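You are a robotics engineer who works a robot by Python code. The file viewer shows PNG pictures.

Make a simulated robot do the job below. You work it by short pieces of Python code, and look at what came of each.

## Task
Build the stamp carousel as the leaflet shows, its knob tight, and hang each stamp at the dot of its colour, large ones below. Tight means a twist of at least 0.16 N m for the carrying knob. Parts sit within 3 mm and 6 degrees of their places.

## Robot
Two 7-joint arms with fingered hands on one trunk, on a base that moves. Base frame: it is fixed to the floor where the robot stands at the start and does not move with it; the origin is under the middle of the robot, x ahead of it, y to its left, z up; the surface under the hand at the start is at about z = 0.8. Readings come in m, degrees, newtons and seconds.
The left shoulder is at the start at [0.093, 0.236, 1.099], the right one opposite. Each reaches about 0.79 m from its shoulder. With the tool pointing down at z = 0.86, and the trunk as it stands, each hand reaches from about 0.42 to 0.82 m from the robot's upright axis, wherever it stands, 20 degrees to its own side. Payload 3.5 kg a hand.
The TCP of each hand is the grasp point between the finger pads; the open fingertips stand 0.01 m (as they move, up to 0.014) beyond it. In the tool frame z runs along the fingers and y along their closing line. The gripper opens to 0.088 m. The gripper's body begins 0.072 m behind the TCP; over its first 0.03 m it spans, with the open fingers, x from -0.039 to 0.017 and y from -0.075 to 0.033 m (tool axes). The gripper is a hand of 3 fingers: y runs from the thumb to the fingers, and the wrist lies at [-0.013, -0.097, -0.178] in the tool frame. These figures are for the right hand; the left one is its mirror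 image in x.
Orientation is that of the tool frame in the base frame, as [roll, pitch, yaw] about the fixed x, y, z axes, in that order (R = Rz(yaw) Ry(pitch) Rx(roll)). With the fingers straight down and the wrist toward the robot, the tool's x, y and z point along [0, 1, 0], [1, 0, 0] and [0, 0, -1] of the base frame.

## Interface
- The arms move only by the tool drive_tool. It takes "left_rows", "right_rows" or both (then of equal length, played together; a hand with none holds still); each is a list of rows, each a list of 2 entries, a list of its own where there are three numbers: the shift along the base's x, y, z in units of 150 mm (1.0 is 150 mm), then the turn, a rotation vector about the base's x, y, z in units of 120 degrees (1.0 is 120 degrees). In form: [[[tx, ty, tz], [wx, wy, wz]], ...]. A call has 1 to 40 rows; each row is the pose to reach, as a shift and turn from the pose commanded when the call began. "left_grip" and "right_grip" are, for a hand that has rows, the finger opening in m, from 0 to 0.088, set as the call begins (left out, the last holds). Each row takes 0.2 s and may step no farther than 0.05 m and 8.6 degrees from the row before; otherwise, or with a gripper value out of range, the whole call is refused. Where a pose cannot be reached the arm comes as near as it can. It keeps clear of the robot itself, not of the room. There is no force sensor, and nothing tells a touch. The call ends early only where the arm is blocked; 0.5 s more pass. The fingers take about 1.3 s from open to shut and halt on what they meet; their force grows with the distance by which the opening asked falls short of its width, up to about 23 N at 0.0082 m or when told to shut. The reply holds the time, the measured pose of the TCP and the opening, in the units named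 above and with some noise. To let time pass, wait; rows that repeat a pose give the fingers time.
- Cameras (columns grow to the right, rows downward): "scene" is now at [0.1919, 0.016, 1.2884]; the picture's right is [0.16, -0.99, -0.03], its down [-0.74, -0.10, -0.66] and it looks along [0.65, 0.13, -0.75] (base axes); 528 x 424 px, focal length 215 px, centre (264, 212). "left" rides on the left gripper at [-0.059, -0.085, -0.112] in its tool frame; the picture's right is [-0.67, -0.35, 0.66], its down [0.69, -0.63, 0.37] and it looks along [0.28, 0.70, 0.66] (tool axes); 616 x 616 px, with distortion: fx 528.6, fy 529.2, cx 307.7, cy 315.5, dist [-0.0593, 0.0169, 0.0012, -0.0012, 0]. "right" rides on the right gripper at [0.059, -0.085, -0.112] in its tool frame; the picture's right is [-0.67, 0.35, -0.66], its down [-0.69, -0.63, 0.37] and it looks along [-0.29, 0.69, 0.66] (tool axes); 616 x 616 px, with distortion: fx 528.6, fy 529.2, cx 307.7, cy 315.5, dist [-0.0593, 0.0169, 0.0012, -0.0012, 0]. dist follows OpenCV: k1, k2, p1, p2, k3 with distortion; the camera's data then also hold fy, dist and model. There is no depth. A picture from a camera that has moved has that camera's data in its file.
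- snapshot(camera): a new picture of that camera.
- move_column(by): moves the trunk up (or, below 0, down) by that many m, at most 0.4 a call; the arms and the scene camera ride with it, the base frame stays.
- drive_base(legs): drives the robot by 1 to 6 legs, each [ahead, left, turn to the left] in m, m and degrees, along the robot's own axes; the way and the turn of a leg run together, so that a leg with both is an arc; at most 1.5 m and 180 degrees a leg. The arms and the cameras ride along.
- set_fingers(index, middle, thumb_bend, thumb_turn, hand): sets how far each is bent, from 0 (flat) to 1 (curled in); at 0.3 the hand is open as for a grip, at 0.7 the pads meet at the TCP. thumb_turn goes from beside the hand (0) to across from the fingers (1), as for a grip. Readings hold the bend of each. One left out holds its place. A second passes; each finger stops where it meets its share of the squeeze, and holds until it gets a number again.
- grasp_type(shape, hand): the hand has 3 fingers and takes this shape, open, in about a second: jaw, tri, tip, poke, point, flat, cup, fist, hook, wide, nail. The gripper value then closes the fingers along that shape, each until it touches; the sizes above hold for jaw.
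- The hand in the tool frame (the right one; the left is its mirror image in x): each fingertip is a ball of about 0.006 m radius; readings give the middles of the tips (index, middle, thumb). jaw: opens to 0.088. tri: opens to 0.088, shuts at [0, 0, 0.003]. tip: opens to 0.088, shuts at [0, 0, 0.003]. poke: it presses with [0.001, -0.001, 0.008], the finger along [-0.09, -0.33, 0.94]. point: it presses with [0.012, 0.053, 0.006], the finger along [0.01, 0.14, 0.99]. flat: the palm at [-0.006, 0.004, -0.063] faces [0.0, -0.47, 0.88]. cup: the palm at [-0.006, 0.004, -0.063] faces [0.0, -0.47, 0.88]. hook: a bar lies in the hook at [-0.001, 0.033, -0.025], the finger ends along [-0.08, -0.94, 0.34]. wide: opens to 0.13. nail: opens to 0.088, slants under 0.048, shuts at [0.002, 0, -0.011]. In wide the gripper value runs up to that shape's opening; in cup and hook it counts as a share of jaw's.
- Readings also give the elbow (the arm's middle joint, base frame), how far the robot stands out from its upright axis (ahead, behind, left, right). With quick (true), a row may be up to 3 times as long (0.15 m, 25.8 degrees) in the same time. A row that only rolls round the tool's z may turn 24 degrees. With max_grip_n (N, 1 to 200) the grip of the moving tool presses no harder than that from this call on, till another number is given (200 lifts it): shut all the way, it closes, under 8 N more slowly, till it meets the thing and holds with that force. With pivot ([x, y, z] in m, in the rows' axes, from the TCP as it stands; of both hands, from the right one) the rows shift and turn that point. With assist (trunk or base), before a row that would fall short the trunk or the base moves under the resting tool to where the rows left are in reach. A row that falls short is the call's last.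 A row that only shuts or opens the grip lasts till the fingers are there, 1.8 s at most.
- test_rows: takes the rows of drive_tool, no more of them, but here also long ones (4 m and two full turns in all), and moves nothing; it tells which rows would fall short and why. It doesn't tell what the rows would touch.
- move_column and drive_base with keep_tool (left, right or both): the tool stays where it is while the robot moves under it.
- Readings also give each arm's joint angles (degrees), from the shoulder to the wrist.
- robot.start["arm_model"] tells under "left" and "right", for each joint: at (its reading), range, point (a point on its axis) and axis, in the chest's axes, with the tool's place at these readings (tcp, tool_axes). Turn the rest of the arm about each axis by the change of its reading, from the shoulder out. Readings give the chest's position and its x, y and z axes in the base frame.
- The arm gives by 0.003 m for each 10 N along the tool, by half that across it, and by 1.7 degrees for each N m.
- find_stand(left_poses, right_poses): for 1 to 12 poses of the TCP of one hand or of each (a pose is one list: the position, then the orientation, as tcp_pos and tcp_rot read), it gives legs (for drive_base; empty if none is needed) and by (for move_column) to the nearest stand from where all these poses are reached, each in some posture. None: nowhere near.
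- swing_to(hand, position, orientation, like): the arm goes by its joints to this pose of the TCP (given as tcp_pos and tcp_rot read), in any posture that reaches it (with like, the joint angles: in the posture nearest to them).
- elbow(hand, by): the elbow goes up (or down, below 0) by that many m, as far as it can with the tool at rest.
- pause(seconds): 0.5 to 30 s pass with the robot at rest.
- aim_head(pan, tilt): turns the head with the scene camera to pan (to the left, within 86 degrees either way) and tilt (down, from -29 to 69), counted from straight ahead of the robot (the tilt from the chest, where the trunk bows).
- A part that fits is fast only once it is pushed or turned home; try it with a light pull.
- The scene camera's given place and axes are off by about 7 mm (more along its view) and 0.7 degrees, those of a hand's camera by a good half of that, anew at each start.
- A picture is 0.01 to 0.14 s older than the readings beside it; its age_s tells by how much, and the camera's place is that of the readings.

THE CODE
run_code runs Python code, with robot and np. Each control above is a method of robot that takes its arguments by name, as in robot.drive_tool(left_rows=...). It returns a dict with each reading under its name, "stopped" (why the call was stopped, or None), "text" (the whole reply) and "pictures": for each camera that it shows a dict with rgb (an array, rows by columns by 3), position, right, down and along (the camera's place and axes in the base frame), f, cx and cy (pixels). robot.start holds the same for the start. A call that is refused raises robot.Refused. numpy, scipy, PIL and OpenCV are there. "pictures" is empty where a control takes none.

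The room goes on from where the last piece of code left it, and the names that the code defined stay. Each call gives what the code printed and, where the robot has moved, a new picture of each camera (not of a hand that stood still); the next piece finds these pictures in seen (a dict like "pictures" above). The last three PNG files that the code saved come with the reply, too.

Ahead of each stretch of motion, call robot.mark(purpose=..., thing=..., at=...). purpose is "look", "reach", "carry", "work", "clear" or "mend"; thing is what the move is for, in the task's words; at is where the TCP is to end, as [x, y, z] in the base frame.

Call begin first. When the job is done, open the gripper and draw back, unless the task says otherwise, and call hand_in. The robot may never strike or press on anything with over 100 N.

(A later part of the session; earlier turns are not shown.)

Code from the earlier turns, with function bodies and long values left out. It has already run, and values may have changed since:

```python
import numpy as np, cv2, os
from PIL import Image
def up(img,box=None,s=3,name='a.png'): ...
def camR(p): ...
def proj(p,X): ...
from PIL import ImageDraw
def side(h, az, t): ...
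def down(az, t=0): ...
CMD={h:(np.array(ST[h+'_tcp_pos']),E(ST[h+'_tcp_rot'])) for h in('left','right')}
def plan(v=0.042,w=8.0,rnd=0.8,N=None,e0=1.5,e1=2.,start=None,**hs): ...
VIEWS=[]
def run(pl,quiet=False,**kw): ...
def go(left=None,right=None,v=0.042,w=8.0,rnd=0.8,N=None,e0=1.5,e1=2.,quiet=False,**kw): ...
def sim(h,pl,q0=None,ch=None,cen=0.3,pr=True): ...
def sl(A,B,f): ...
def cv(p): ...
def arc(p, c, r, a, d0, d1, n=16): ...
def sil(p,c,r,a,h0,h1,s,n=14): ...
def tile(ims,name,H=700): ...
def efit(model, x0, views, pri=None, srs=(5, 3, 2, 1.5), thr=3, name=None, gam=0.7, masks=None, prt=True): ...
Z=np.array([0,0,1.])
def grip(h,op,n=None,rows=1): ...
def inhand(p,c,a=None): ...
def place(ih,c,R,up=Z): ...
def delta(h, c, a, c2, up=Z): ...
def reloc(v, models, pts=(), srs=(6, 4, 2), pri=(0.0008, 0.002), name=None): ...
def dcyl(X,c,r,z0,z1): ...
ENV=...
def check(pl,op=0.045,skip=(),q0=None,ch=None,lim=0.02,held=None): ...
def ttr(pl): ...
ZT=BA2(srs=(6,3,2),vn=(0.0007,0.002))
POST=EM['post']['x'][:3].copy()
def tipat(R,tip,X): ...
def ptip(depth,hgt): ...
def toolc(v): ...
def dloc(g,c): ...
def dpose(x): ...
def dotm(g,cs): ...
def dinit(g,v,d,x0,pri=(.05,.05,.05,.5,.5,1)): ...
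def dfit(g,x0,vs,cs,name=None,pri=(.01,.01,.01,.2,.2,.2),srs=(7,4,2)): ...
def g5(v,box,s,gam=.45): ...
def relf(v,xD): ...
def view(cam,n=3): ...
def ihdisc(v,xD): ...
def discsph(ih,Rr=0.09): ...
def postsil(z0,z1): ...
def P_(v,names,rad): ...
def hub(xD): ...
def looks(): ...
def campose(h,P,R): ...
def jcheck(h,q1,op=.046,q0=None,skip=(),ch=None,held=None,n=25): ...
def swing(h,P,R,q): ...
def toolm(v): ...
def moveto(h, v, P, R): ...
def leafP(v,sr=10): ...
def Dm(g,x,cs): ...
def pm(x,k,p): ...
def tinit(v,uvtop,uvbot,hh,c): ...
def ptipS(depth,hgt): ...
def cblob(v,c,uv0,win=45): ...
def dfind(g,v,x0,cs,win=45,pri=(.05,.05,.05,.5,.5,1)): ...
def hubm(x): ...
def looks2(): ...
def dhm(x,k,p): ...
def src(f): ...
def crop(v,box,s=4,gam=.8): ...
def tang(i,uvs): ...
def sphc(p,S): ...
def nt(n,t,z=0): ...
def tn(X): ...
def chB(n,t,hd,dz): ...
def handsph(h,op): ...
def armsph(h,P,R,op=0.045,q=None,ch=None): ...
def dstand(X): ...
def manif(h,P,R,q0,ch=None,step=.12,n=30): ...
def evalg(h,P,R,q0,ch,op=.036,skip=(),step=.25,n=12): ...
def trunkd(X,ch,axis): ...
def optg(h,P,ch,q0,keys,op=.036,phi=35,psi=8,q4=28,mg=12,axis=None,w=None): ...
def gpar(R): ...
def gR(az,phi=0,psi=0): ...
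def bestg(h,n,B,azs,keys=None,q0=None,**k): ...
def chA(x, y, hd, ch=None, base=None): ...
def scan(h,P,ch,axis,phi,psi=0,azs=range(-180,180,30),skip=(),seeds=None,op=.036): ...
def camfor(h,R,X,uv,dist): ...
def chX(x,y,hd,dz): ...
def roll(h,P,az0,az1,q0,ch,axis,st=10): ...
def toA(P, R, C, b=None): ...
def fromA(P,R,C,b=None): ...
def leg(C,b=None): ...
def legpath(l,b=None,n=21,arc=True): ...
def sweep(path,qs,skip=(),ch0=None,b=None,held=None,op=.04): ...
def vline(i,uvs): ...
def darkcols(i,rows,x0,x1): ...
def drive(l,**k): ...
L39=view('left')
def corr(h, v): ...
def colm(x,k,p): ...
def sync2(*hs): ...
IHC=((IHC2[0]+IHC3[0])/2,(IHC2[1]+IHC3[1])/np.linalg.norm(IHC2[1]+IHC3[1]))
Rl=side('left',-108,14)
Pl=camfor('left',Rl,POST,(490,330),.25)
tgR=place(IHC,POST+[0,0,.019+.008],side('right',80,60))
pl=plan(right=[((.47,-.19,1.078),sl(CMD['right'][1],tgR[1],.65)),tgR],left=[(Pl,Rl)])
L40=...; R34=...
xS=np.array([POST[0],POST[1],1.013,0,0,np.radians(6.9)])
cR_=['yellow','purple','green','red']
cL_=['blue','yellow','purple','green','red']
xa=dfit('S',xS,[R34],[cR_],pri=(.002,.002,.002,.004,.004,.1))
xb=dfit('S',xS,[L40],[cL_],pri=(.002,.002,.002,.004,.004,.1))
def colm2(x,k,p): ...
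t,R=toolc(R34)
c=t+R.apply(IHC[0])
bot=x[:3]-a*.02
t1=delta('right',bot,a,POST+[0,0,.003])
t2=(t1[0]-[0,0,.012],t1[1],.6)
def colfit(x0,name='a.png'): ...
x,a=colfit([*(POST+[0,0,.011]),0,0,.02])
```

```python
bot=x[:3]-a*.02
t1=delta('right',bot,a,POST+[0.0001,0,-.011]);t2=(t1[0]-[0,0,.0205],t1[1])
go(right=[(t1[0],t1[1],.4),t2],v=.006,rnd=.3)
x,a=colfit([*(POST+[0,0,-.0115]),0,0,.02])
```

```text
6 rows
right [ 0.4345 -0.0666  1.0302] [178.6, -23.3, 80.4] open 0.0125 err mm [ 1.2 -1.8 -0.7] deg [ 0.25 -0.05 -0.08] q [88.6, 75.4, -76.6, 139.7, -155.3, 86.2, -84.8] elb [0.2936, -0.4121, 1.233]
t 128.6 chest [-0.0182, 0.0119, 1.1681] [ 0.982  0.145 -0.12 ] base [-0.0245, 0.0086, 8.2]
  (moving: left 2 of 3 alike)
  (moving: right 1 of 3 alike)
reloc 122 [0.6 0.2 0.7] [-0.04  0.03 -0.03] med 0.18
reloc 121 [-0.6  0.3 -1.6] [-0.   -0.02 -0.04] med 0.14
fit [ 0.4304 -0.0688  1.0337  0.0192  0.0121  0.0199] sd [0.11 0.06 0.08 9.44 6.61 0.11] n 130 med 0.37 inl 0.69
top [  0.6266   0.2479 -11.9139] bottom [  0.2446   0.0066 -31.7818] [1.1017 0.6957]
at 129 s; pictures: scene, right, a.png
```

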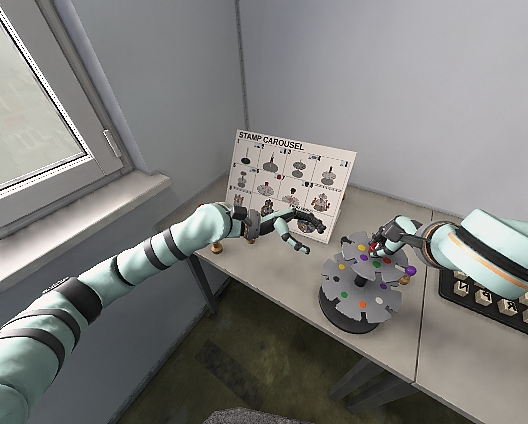

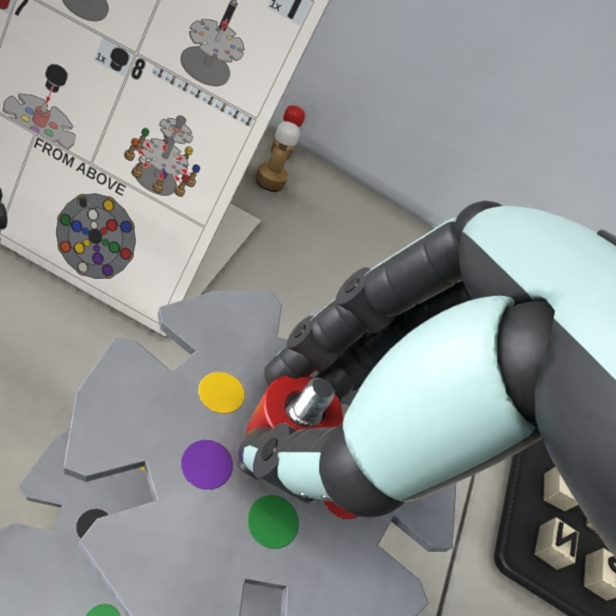

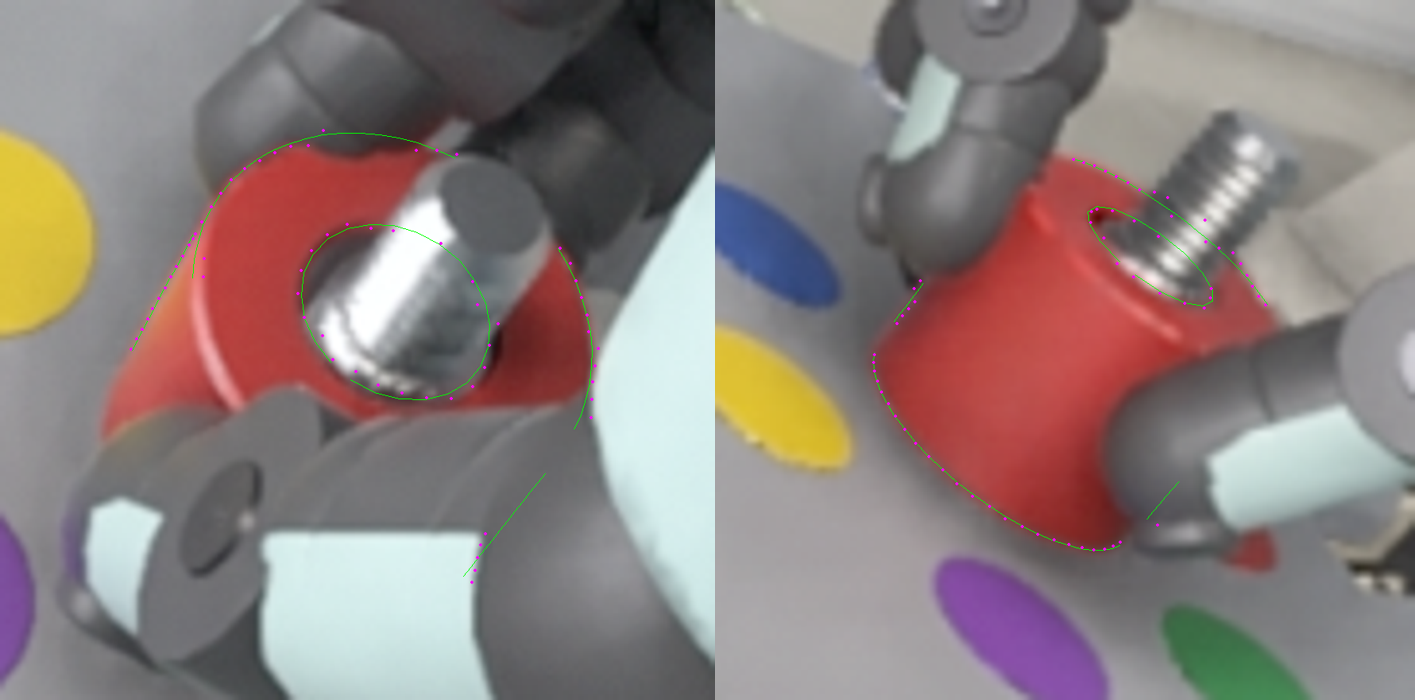

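```python
KN=np.array([.621,-.049,.828]);c=[]
for v in VIEWS:
    if v['cam']=='scene': continue
    p=cv(v);cc=(KN-p['position'])@camR(p)
    if cc[2]>0:
        uv=proj(p,KN-[0,0,.012])
        if 25<uv[0]<590 and 25<uv[1]<590 and abs(cc[0]/cc[2])<.7 and abs(cc[1]/cc[2])<.7: c.append((round(np.linalg.norm(cc),2),v['id'],uv.round()))
c.sort(key=lambda a:a[0]);print([(a[0],a[1]) for a in c])
ims=[]
for d,i,uv in c[:40]:
    b=int(14/d);im=Image.fromarray((255*(VIEWS[i]['rgb']/255.)**.5).astype(np.uint8)).crop((uv[0]-b,uv[1]-b,uv[0]+b,uv[1]+b)).resize((240,240),Image.BICUBIC);ImageDraw.Draw(im).text((2,2),str(i),fill=(255,0,0));ims.append(im)
o=Image.new('RGB',(240*8,240*((len(ims)+7)//8)))
for j,im in enumerate(ims): o.paste(im,(240*(j%8),240*(j//8)))
o.save('a.png')
```

```text
[(np.float64(0.31), 19), (np.float64(0.31), 33), (np.float64(0.31), 35), (np.float64(0.33), 37), (np.float64(0.33), 39), (np.float64(0.38), 77), (np.float64(0.4), 23), (np.float64(0.43), 17), (np.float64(0.43), 122), (np.float64(0.44), 116), (np.float64(0.44), 119), (np.float64(0.44), 120), (np.float64(0.44), 121), (np.float64(0.45), 76), (np.float64(0.46), 15), (np.float64(0.46), 117), (np.float64(0.47), 12), (np.float64(0.48), 2), (np.float64(0.49), 67), (np.float64(0.49), 70), (np.float64(0.49), 73), (np.float64(0.5), 63), (np.float64(0.5), 68), (np.float64(0.5), 71), (np.float64(0.5), 74), (np.float64(0.5), 78), (np.float64(0.5), 80), (np.float64(0.5), 87), (np.float64(0.5), 92), (np.float64(0.5), 95), (np.float64(0.5), 98), (np.float64(0.5), 101), (np.float64(0.5), 104), (np.float64(0.5), 107), (np.float64(0.52), 5), (np.float64(0.52), 16), (np.float64(0.52), 18), (np.float64(0.53), 13), (np.float64(0.53), 20), (np.float64(0.54), 22), (np.float64(0.54), 26), (np.float64(0.54), 28), (np.float64(0.54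), 30), (np.float64(0.54), 32), (np.float64(0.54), 34), (np.float64(0.54), 36), (np.float64(0.54), 38), (np.float64(0.54), 40), (np.float64(0.54), 42), (np.float64(0.54), 45), (np.float64(0.54), 48), (np.float64(0.54), 51), (np.float64(0.54), 54), (np.float64(0.54), 57), (np.float64(0.54), 60), (np.float64(0.61), 111)]
at 129 s; pictures: a.png
```

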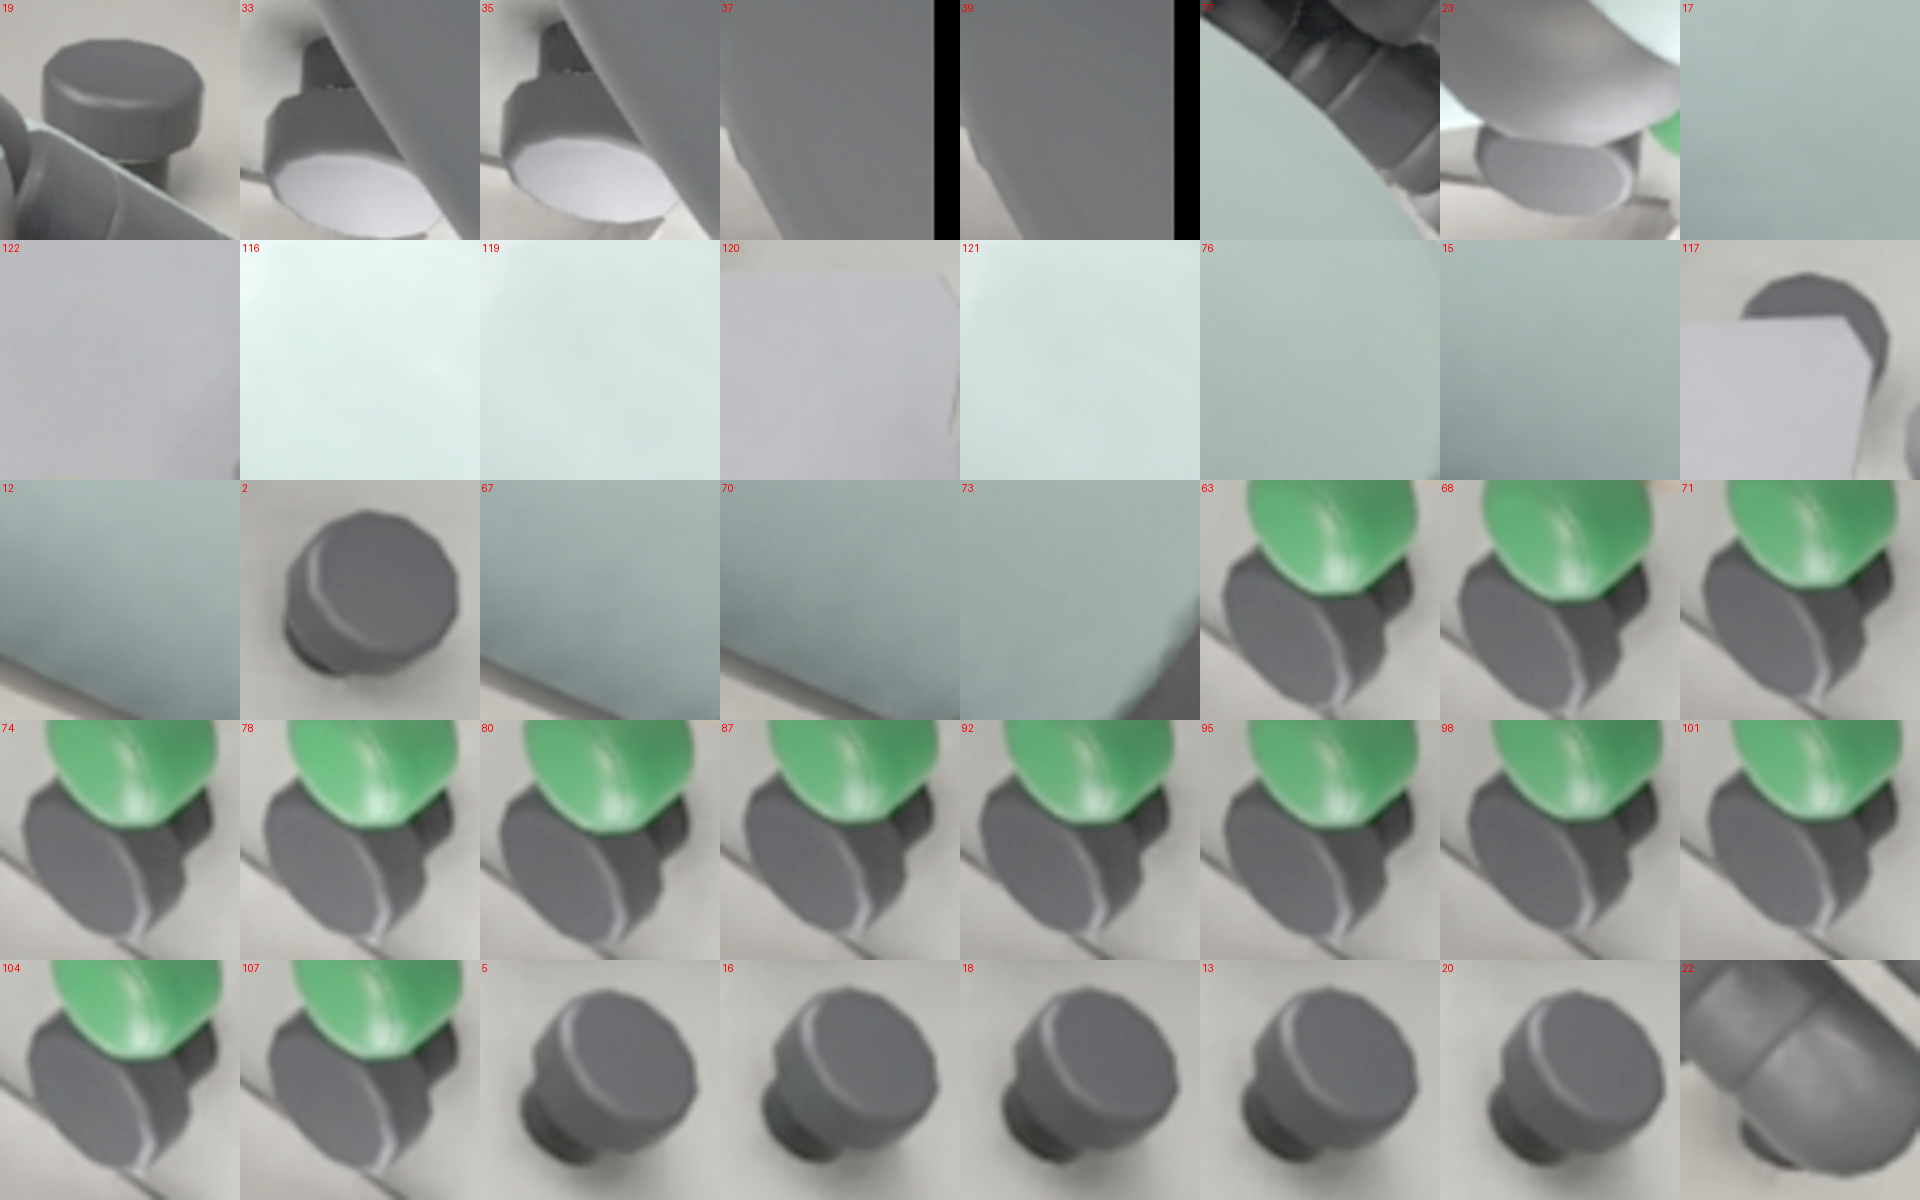

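```python
def knobc(p,c,a,s,parts='TSsb'):
    # c: centre of the top face
    rH,hH,rs,H=s;c=np.array(c,float);a=np.array(a,float)/np.linalg.norm(a);cs=[]
    if 'T' in parts: cs+=[arc(p,c-.0007*a,rH-.0006,a,100,260,24)]
    if 'S' in parts: cs+=[sil(p,c,rH,a,-hH+.002,-.003,k,6) for k in(1,-1)]+[arc(p,c-(hH-.0007)*a,rH-.0004,a,a0,a1,6) for a0,a1 in((-85,-45),(45,85))]
    if 's' in parts: cs+=[sil(p,c,rs,a,-H+.001,-H+.004,k,4) for k in(1,-1)]
    if 'b' in parts: cs+=[arc(p,c-(H-.0004)*a,rs,a,-75,75,12)]
    return cs
km=lambda x,k,p:knobc(p,[x[0],x[1],ZT+x[5]],Z,x[2:6],['TSsb','TSsb','TSsb','TS','TS','TSsb'][k])
xk=efit(km,[.621,-.049,.0175,.014,.010,.029],[cv(i) for i in(5,16,20,19,2,L39['id'])],pri=[.004,.004,.002,.003,.002,.003],srs=(5,3,2),name='a.png',gam=.5)
```

```text
fit [ 0.6218 -0.0494  0.0166  0.0131  0.0109  0.0284] sd [0.1  0.05 0.06 0.27 0.11 0.15] n 368 med 0.26 inl 0.75
at 129 s; pictures: a.png
```

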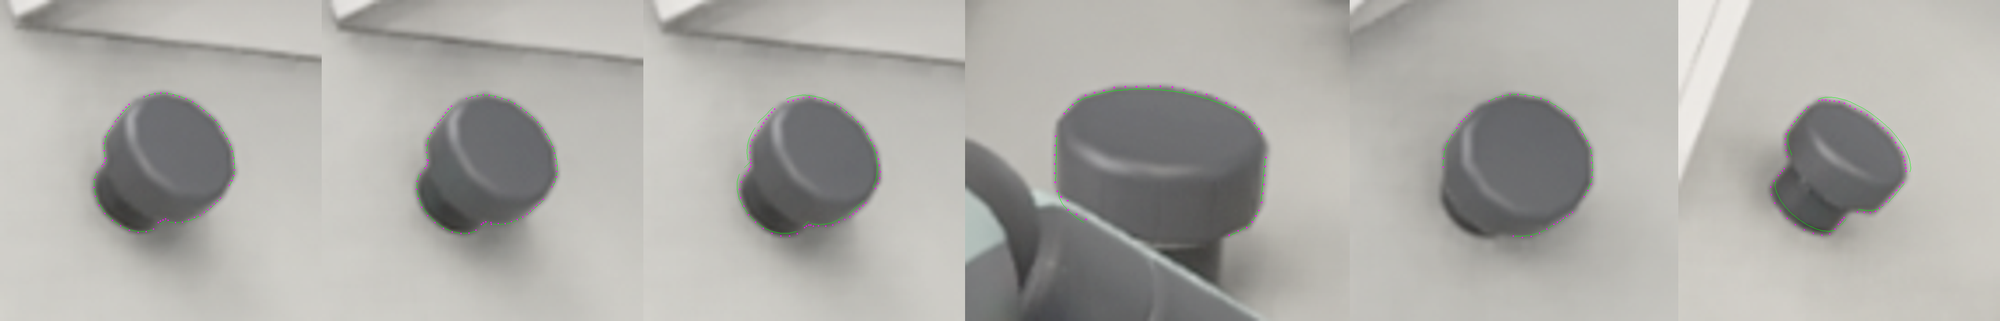

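```python
KN=np.array([xk[0],xk[1],ZT+.028]);KS=np.array([.0166,.0135,.011,.028])
ENV['collar']=lambda X:dcyl(X,POST,.012,1.013,1.033)
GK=KN-[0,0,.004]
p0,R0=CMD['right']
for az in(30,45,60,75):
    Rk=down(az)
    pl=plan(right=[(p0-R0.apply(Z)*.035,R0,.7),((.53,-.12,1.04),sl(R0,Rk,.6)),((.615,-.075,.94),Rk),(GK+[0,0,.05],Rk),(GK,Rk)]);print(az,end=' ');check(pl,op=.05,skip=('knob','table'),lim=.035)
    Q,_=sim('right',pl,cen=0)
```

```text
30 right 13 rows ikerr 0.0000 margin [72. 64. 35.  5. 12. 80. 25.] end [  90.   41. -112.   70. -113.   24. -139.] {'leaf': (11, 12), 'post': (8, 2), 'strut': (23, 12), 'collar': (8, 0), 'Lgreen': (25, 12), 'discB': (17, 12), 'discS': (-9, 10)}
sim err max 0.0002 min margin [79. 66. 61.  5. 11. 79. 16.] end [  76.   44.  -86.   70. -126.   40. -154.]
45 right 14 rows ikerr 0.0097 margin [70. 64. 35.  5. 12. 80.  0.] end [  89.   42. -112.   68.  -88.   18. -172.] {'leaf': (6, 13), 'post': (8, 2), 'strut': (20, 13), 'collar': (9, 0), 'Lgreen': (25, 13), 'discB': (17, 13), 'discS': (-4, 10)}
sim err max 0.0094 min margin [70. 65. 37.  5. 11. 79.  0.] end [  88.   43. -110.   68.  -90.   19. -172.]
60 right 15 rows ikerr 0.0896 margin [66. 63. 33.  5. 12. 80.  0.] end [  88.   48. -107.   73. -104.   17. -172.] {'leaf': (4, 14), 'post': (9, 2), 'strut': (18, 14), 'collar': (9, 0), 'Lgreen': (26, 14), 'discB': (18, 14), 'discS': (12, 11)}
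sim err max 0.0713 min margin [60. 64. 23.  5. 11. 79.  0.] end [  97.   44. -124.   71.  -86.    6. -172.]
75 right 17 rows ikerr 0.1086 margin [48. 51.  1.  5. 12. 80.  0.] end [  94.   28. -140.   42. -147.  -48.  -80.] {'leaf': (5, 16), 'post': (11, 2), 'strut': (18, 16), 'collar': (9, 0), 'Lgreen': (29, 16), 'discB': (27, 16), 'discS': (13, 0)}
sim err max 0.1233 min margin [49. 50.  1.  5. 11. 79.  0.] end [  95.   27. -145.   42. -140.  -49.  -82.]
at 129 s; pictures: none, as the robot has not moved
```

```python
for az,t in((100,75),(110,78),(120,78),(120,82),(100,68)):
    Rk=side('right',az,t);zz=Rk.apply(Z)
    pl=plan(right=[(p0-R0.apply(Z)*.04,R0,.6),((.54,-.11,1.06),sl(R0,Rk,.6)),((.625,-.085,.96),Rk),(GK-zz*.05,Rk),(GK,Rk)]);print(az,t,end=' ');check(pl,op=.046,skip=('knob','table'),lim=.035)
    Q,_=sim('right',pl,cen=0)
```

```text
100 75 right 13 rows ikerr 0.0000 margin [73. 66. 46.  5. 12. 80. 45.] end [  83.   45. -101.   73. -127.   29. -113.] {'leaf': (33, 12), 'post': (10, 1), 'strut': (31, 12), 'collar': (7, 0), 'Lgreen': (14, 12), 'discB': (31, 12), 'discS': (2, 10)}
sim err max 0.0002 min margin [79. 66. 66.  5. 11. 78. 38.] end [  72.   45.  -81.   73. -133.   40. -127.]
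110 78 right 13 rows ikerr 0.0000 margin [73. 65. 43.  5. 12. 80. 26.] end [  85.   44. -104.   69. -108.   23. -135.] {'leaf': (25, 12), 'post': (10, 1), 'strut': (27, 12), 'collar': (7, 0), 'Lgreen': (15, 12), 'discB': (28, 12), 'discS': (5, 10)}
sim err max 0.0002 min margin [79. 66. 65.  5. 11. 78. 21.] end [  73.   45.  -82.   69. -121.   37. -146.]
120 78 right 13 rows ikerr 0.0000 margin [74. 65. 56.  5. 12. 80.  0.] end [  78.   44.  -91.   64.  -92.   29. -171.] {'leaf': (19, 12), 'post': (11, 1), 'strut': (25, 12), 'collar': (7, 0), 'Lgreen': (15, 12), 'discB': (28, 12), 'discS': (13, 0)}
sim err max 0.0002 min margin [79. 65. 62.  5. 11. 78.  0.] end [  75.   44.  -85.   64.  -98.   33. -172.]
120 82 right 14 rows ikerr 0.0000 margin [72. 65. 47.  5. 12. 80.  7.] end [  83.   44. -100.   66.  -96.   25. -161.] {'leaf': (16, 13), 'post': (11, 2), 'strut': (24, 13), 'collar': (7, 0), 'Lgreen': (18, 13), 'discB': (25, 13), 'discS': (7, 11)}
sim err max 0.0001 min margin [79. 66. 65.  5. 11. 78.  4.] end [  73.   44.  -82.   67. -111.   36. -165.]
100 68 right 13 rows ikerr 0.0000 margin [74. 65. 49.  5. 12. 80. 42.] end [  80.   47.  -98.   71. -117.   21. -117.] {'post': (10, 1), 'strut': (31, 12), 'collar': (7, 0), 'Lgreen': (6, 12), 'discB': (33, 12), 'discS': (9, 10)}
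sim err max 0.0002 min margin [79. 66. 68.  5. 11. 78. 36.] end [  69.   47.  -79.   71. -124.   33. -131.]
at 129 s; pictures: none, as the robot has not moved
```

```python
for az,t in((110,77),(116,77),(113,80)):
  Rk=side('right',az,t);zz=Rk.apply(Z)
  for v1,v2 in(((.665,-.105,.99),(.645,-.07,.885)),((.655,-.10,.99),(.64,-.068,.89))):
    pl=plan(right=[(p0-R0.apply(Z)*.04,R0,.6),((.56,-.11,1.075),sl(R0,Rk,.7)),(v1,Rk),(v2,Rk),(GK-zz*.025,Rk,.5),(GK,Rk,.5)]);print(az,t,end=' ');check(pl,op=.046,skip=('knob','table'),lim=.035)
  Q,_=sim('right',pl,cen=0);print(proj(campose('right',v2,Rk),KN))
```

```text
110 77 right 16 rows ikerr 0.0000 margin [71. 65. 43.  5. 12. 80.  8.] end [  84.   45. -104.   69. -105.   22. -137.] {'leaf': (25, 15), 'post': (10, 1), 'strut': (28, 15), 'collar': (7, 0), 'Lgreen': (14, 15), 'discB': (29, 15), 'discS': (11, 13)}
110 77 right 16 rows ikerr 0.0000 margin [71. 65. 43.  5. 12. 80. 11.] end [  84.   44. -104.   69. -105.   22. -137.] {'leaf': (25, 15), 'post': (11, 1), 'strut': (28, 15), 'collar': (7, 0), 'Lgreen': (14, 15), 'discB': (29, 15), 'discS': (10, 13)}
sim err max 0.0001 min margin [79. 66. 66.  5. 11. 78.  9.] end [  72.   45.  -81.   69. -119.   36. -148.]
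[145.6535 454.9692]
116 77 right 16 rows ikerr 0.0065 margin [72. 65. 51.  5. 12. 80.  0.] end [  80.   45.  -96.   66.  -95.   26. -160.] {'leaf': (22, 15), 'post': (11, 1), 'strut': (26, 15), 'collar': (7, 0), 'Lgreen': (14, 15), 'discB': (29, 15), 'discS': (13, 0)}
116 77 right 16 rows ikerr 0.0025 margin [72. 65. 51.  5. 12. 80.  0.] end [  80.   45.  -96.   66.  -95.   26. -160.] {'leaf': (22, 15), 'post': (11, 1), 'strut': (26, 15), 'collar': (7, 0), 'Lgreen': (14, 15), 'discB': (29, 15), 'discS': (13, 0)}
sim err max 0.0025 min margin [79. 66. 55.  5. 11. 78.  0.] end [  78.   45.  -92.   66.  -98.   28. -160.]
[147.2291 447.7265]
113 80 right 16 rows ikerr 0.0000 margin [70. 65. 42.  5. 12. 80.  4.] end [  85.   44. -105.   69. -105.   23. -140.] {'leaf': (22, 15), 'post': (10, 1), 'strut': (26, 15), 'collar': (7, 0), 'Lgreen': (17, 15), 'discB': (27, 15), 'discS': (10, 13)}
113 80 right 16 rows ikerr 0.0000 margin [70. 65. 41.  5. 12. 80.  8.] end [  86.   44. -106.   69. -105.   23. -140.] {'leaf': (22, 15), 'post': (11, 1), 'strut': (26, 15), 'collar': (7, 0), 'Lgreen': (17, 15), 'discB': (27, 15), 'discS': (9, 13)}
sim err max 0.0001 min margin [79. 66. 65.  5. 11. 78.  6.] end [  73.   45.  -82.   69. -119.   37. -151.]
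[139.707  445.0432]
at 129 s; pictures: none, as the robot has not moved
```

```python
Rk=side('right',108,76);zz=Rk.apply(Z);v2=np.array([.638,-.066,.878])
robot.mark(purpose='clear',thing='red collar',at=[float(a) for a in p0-R0.apply(Z)*.04])
grip('right',.046,200)
pl=plan(right=[(p0-R0.apply(Z)*.04,R0,.6),((.56,-.11,1.075),sl(R0,Rk,.7)),((.662,-.098,.99),Rk),(v2,Rk,.8)]);check(pl,op=.046,skip=('table',),lim=.035)
robot.mark(purpose='reach',thing='knob',at=[float(a) for a in GK])
if ttr(pl):
    run(pl)
    R35=view('right');L41=view('left')
    xk=efit(lambda x,k,p:knobc(p,x[:3],Z,KS,'TS'),KN,[cv(R35)],pri=[.004,.004,.001],srs=(12,8,5,3,2),name='a.png',gam=.5)
    crop(L41,(400,260,600,460),4).save('b.png')
```

```text
t 129.9 opening 0.0439 [[0.0058, 0.0276, 0.0029], [-0.0089, 0.0293, 0.0039], [0.0006, -0.0307, 0.0033]] None
right 14 rows ikerr 0.0000 margin [71. 65. 49.  5. 12. 80. 12.] end [  86.   50.  -98.   71. -100.   30. -146.] {'post': (11, 1), 'collar': (7, 0), 'discS': (13, 0)}
14 rows: every row is in reach
14 rows
right [ 0.6396 -0.0664  0.8765] [-179.7, -14.3, 108.0] open 0.0443 err mm [ 1.6 -0.4 -1.5] deg [0.2  0.37 0.07] q [75.3, 50.0, -77.7, 71.6, -114.0, 41.6, -152.5] elb [0.3518, -0.3286, 1.1301]
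t 133.1 chest [-0.018, 0.0121, 1.17] [ 0.982  0.145 -0.12 ] base [-0.0245, 0.0086, 8.2]
  (moving: right 2 of 3 alike)
  (moving: left 1 of 3 alike)
fit [ 0.6216 -0.0503  0.8289] sd [0.23 0.09 0.48] n 47 med 0.33 inl 0.79
at 133 s; pictures: scene, right, a.png, b.png
```

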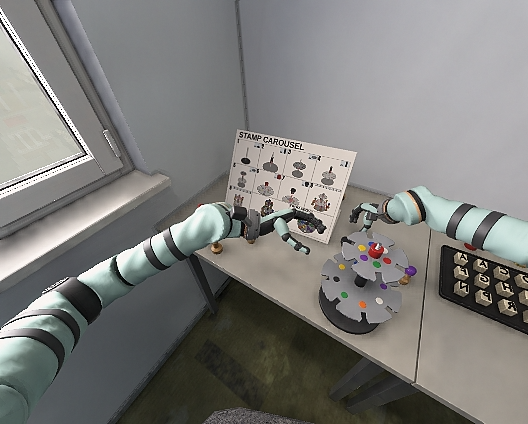

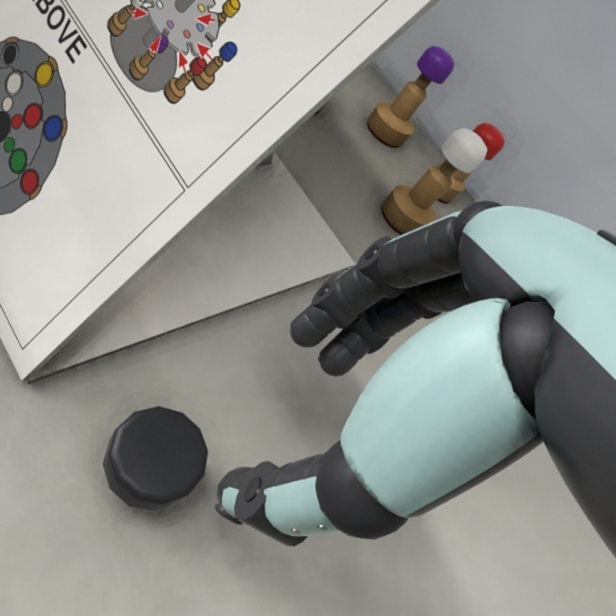

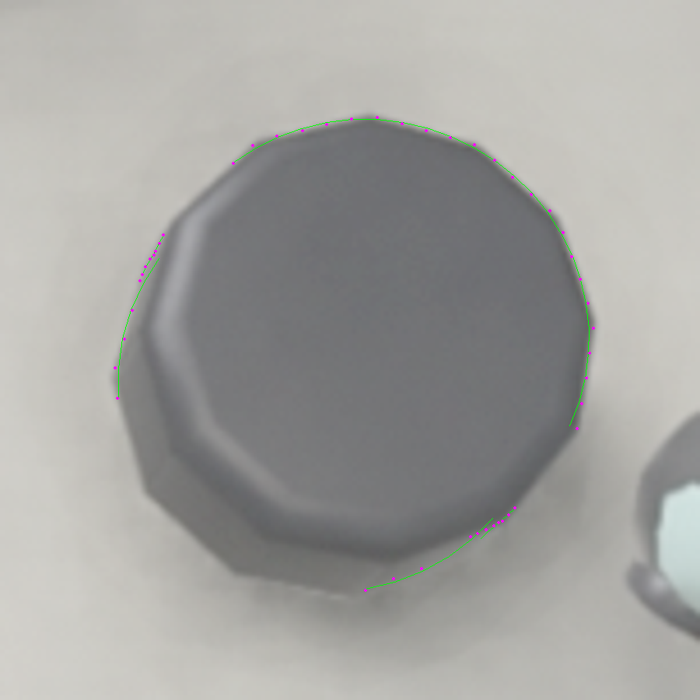

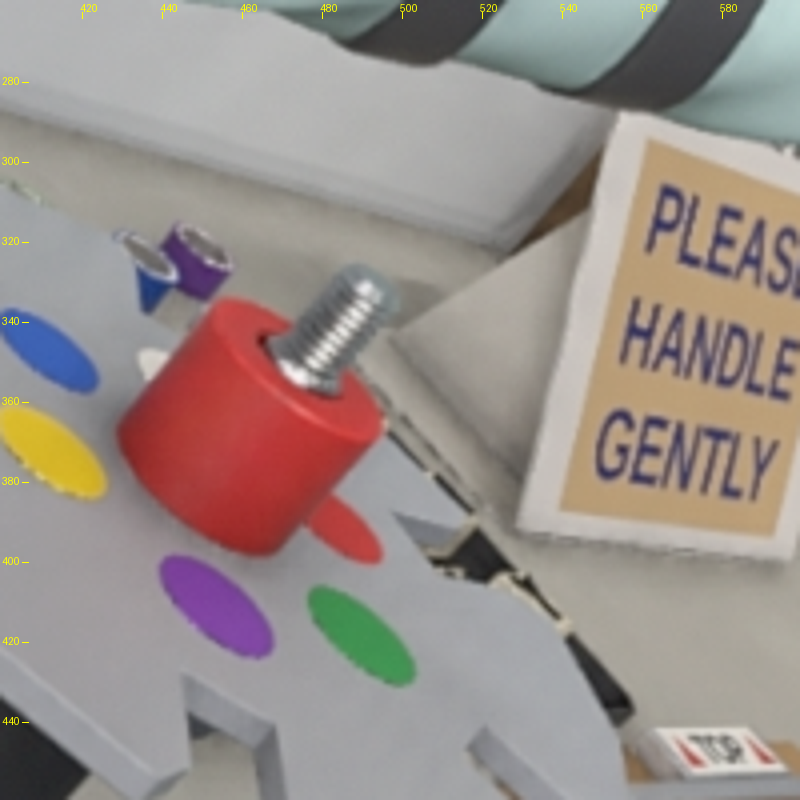

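```python
GK=np.array([xk[0],xk[1],.8205])-Rk.apply([-.0015,0,.003])+corr('right',R35)*[.7,.7,.5];print(GK,corr('right',R35))
go(right=[(GK-zz*.025,Rk),(GK,Rk,.5)],v=.025,rnd=.5)
grip('right',0.0,12)
R36=view('right');up((255*(R36['rgb']/255.)**.6).astype(np.uint8),(150,250,450,550),3)
```

```text
[ 0.6193 -0.0488  0.8248] [-0.003   0.0012  0.002 ]
6 rows
right [ 0.6201 -0.0484  0.8251] [-179.7, -14.3, 108.0] open 0.0443 err mm [0.8 0.4 0.3] deg [0.2  0.37 0.07] q [71.0, 46.1, -79.2, 71.5, -122.3, 37.3, -143.5] elb [0.3446, -0.3175, 1.0989]
t 134.5 chest [-0.018, 0.0122, 1.17] [ 0.982  0.145 -0.12 ] base [-0.0245, 0.0086, 8.2]
t 135.8 opening 0.0273 [[0.0049, 0.0189, 0.0032], [-0.0097, 0.0186, 0.003], [-0.0004, -0.0201, 0.002]] None
at 136 s; pictures: scene, right, a.png
```

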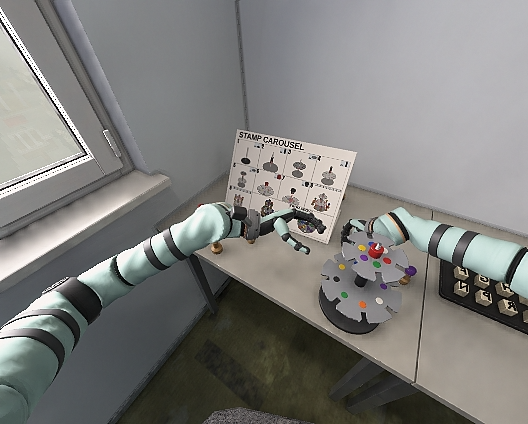

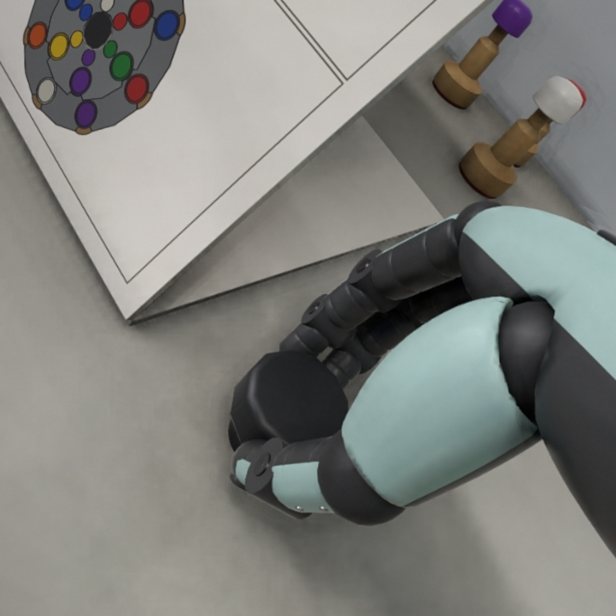

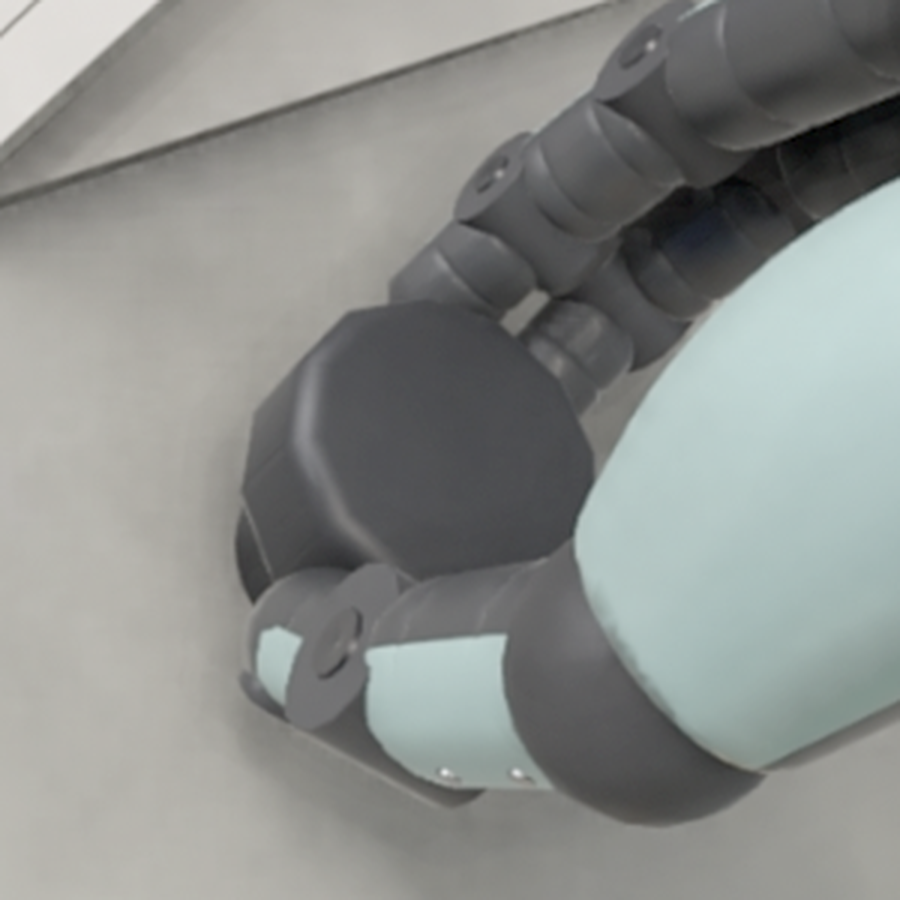

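```python
def knobR(p,c,a,s=KS):
    rH,hH,rs,H=s;c=np.array(c,float);a=np.array(a,float)/np.linalg.norm(a)
    return [arc(p,c-.0007*a,rH-.0006,a,100,265,30),sil(p,c,rH,a,-hH+.002,-.003,1,8),sil(p,c,rH,a,-hH+.002,-.003,-1,8)]
x=efit(lambda x,k,p:knobR(p,x[:3],[x[3],x[4],1]),[xk[0],xk[1],.8285,0,0],[cv(R36)],pri=[.004,.004,.001,.01,.01],srs=(12,8,5,3,2),name='a.png',gam=.5)
IHK=inhand(R36,x[:3],Z);print(IHK)
p0,R0=CMD['right'];tgK=place(IHK,POST+[0,0,.028+.007],side('right',118,76))
pl=plan(right=[(p0+[.003,-.003,.025],R0,.5),((.645,-.07,.89),R0),((.655,-.095,1.0),R0),((.56,-.085,1.09),sl(R0,tgK[1],.5)),(tgK[0]+[.02,0,.008],tgK[1]),(tgK[0],tgK[1],.4)])
HK=np.array([[*IHK[0],.017],[*(IHK[0]-IHK[1]*.018),.013]])
check(pl,op=.03,skip=('table','knob'),lim=.035,held={'right':HK});Q,_=sim('right',pl,cen=0)
robot.mark(purpose='carry',thing='knob',at=[float(a) for a in tgK[0]])
if ttr(pl):
    run(pl);L42,R37=view('left'),view('right');tile([crop(L42,(420,220,600,400),4,.6),crop(R37,(160,300,420,560),3,.6)],'b.png')
```

```text
fit [ 0.6219 -0.0503  0.8271  0.0016 -0.0033] sd [ 0.48  0.11  0.51 10.02  9.81] n 35 med 0.28 inl 0.83
(array([-0.0004,  0.0007, -0.0034]), array([ 0.2451, -0.0075, -0.9695]))
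right 14 rows ikerr 0.0002 margin [ 63.  64.  52.  15.  46. 110.  13.] end [ 107.   83.  -89.  129. -110.   54. -134.] {'leaf': (29, 0), 'post': (4, 13), 'collar': (17, 13), 'Lgreen': (22, 0), 'discS': (10, 1)}
sim err max 0.0001 min margin [ 77.  65.  68.  16.  42. 102.  11.] end [  93.   82.  -73.  128. -114.   62. -137.]
14 rows: every row is in reach
14 rows
right [ 0.4295 -0.0696  1.0783] [-179.6, -14.5, 117.9] open 0.0256 err mm [ 0.9 -1.2  0.8] deg [ 0.3   0.11 -0.  ] q [92.1, 83.0, -71.1, 129.1, -113.8, 62.6, -137.4] elb [0.2701, -0.4341, 1.259]
t 139.0 chest [-0.0172, 0.012, 1.1697] [ 0.982  0.145 -0.12 ] base [-0.0245, 0.0086, 8.2]
  (moving: left 2 of 3 alike)
  (moving: right 2 of 3 alike)
at 139 s; pictures: scene, right, a.png, b.png
```

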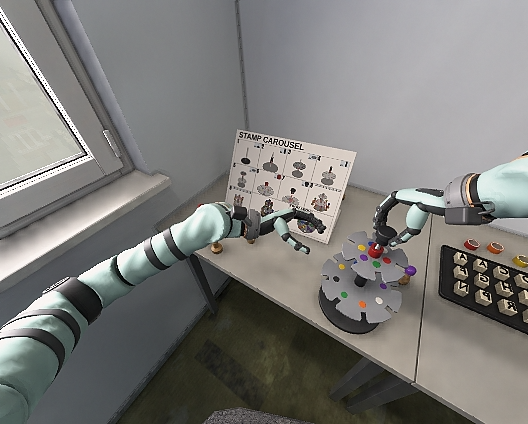

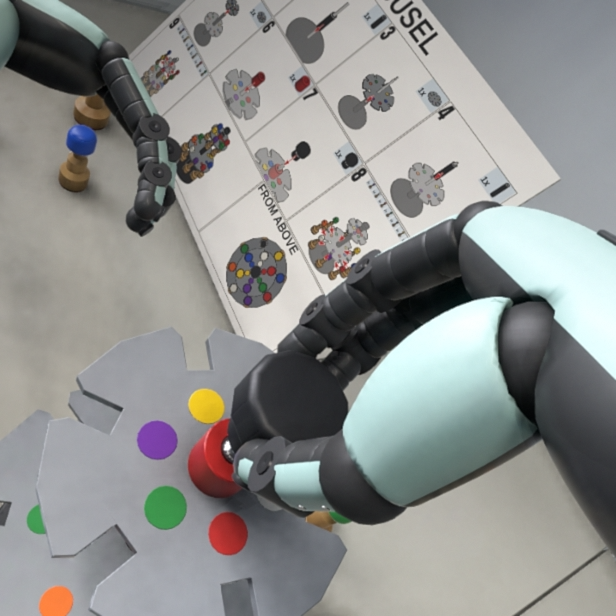

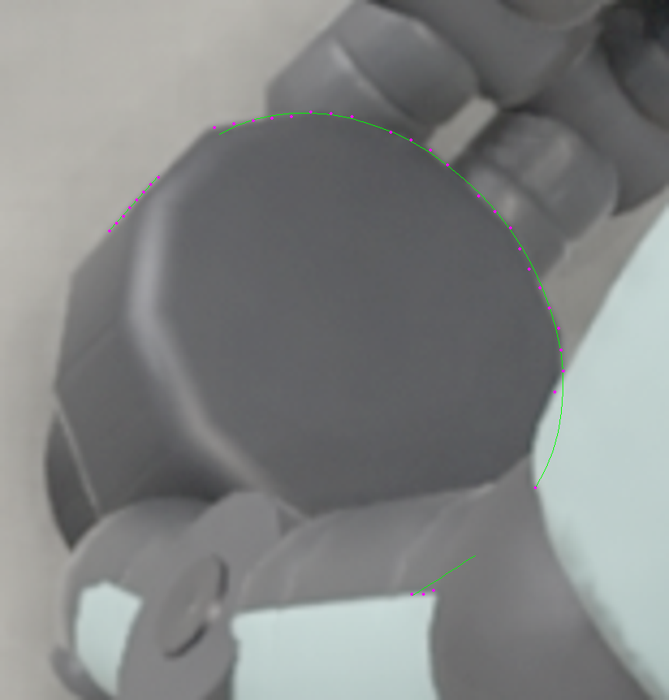

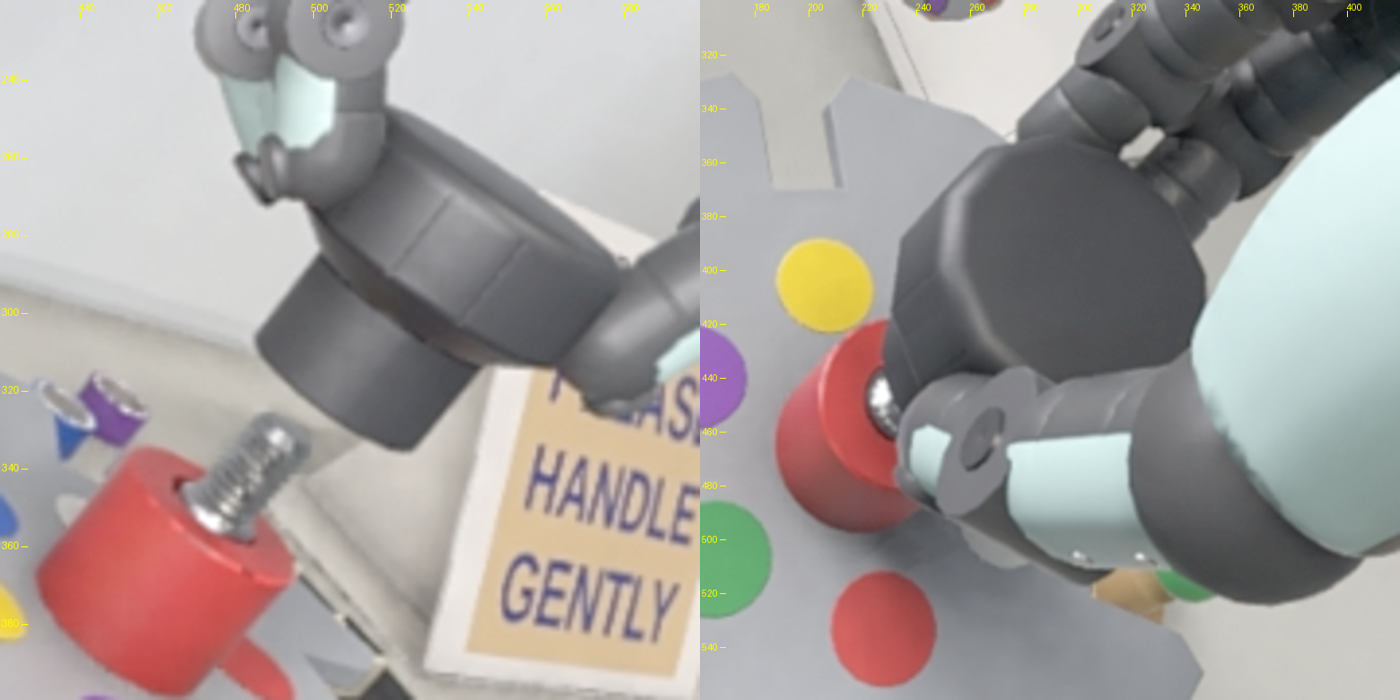

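```python
def anchor(v,cs,extra=()): reloc(v,[Dm('S',xS,cs)]+list(extra),pri=(.0015,.003))
anchor(R37,['purple','green','red']);anchor(L42,['blue','yellow','purple','green'])
def knobm(x,k,p):
    c=np.array(x[:3]);a=np.array([x[3],x[4],1.]);a/=np.linalg.norm(a);rH,hH,rs,H=KS
    if p['cam']=='right': return [arc(p,c-.0007*a,rH-.0006,a,105,245,30),sil(p,c,rH,a,-hH+.003,-.003,1,8),sil(p,c,rH,a,-hH+.003,-.003,-1,8),arc(p,c-(hH-.0015)*a,rH-.0003,a,*KA,8)][:3]
    return [arc(p,c-.0007*a,rH-.0006,a,140,230,16),arc(p,c-(x[5]-.0004)*a,x[6]-.0003,a,-80,80,24)]+[sil(p,c,x[6],a,-x[5]+.002,-x[5]+.010,s,10) for s in(1,-1)]
KA=(-80,-50)
t,R=toolc(R37);c=t+R.apply(IHK[0]);a=R.apply(IHK[1])
x=efit(knobm,[*c,a[0]/a[2],a[1]/a[2],.028,.011],[cv(R37),cv(L42)],pri=[.004,.004,.002,.03,.03,.001,.001],srs=(8,5,3,2),name='a.png',gam=.5)
a=np.array([x[3],x[4],1]);a/=np.linalg.norm(a);print('top',(x[:3]-POST)*1e3,'bottom',(x[:3]-a*x[5]-POST)*1e3,np.degrees(x[3:5]),'pred',(c-POST)*1e3)
xp=efit(lambda x,k,p:[sil(p,POST+[x[0],x[1],0],.0039,Z,-.009,-.002,s,10) for s in(1,-1)]+[arc(p,POST+[x[0],x[1],x[2]],.003,Z,120,240,8)],[0,0,0],[cv(L42)],pri=[.001,.0003,.001],srs=(3,2),name='b.png')
```

```text
reloc 127 [-0.5 -0.5 -0.6] [ 0.01 -0.04 -0.04] med 0.14
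reloc 126 [-0.7  0.3 -1.5] [-0.01 -0.04 -0.04] med 0.15
fit [ 0.4295 -0.0713  1.082   0.0176  0.0101  0.0302  0.0109] sd [0.14 0.11 0.11 5.82 8.91 0.14 0.05] n 92 med 0.09 inl 0.92
top [-0.2548 -2.192  36.4068] bottom [-0.7853 -2.4984  6.2316] [1.0073 0.5818] pred [ 0.2597 -1.8904 35.8031]
fit [-0.0001 -0.0001 -0.0011] sd [0.15 0.31 0.21] n 26 med 0.45 inl 0.62
at 139 s; pictures: a.png, b.png
```

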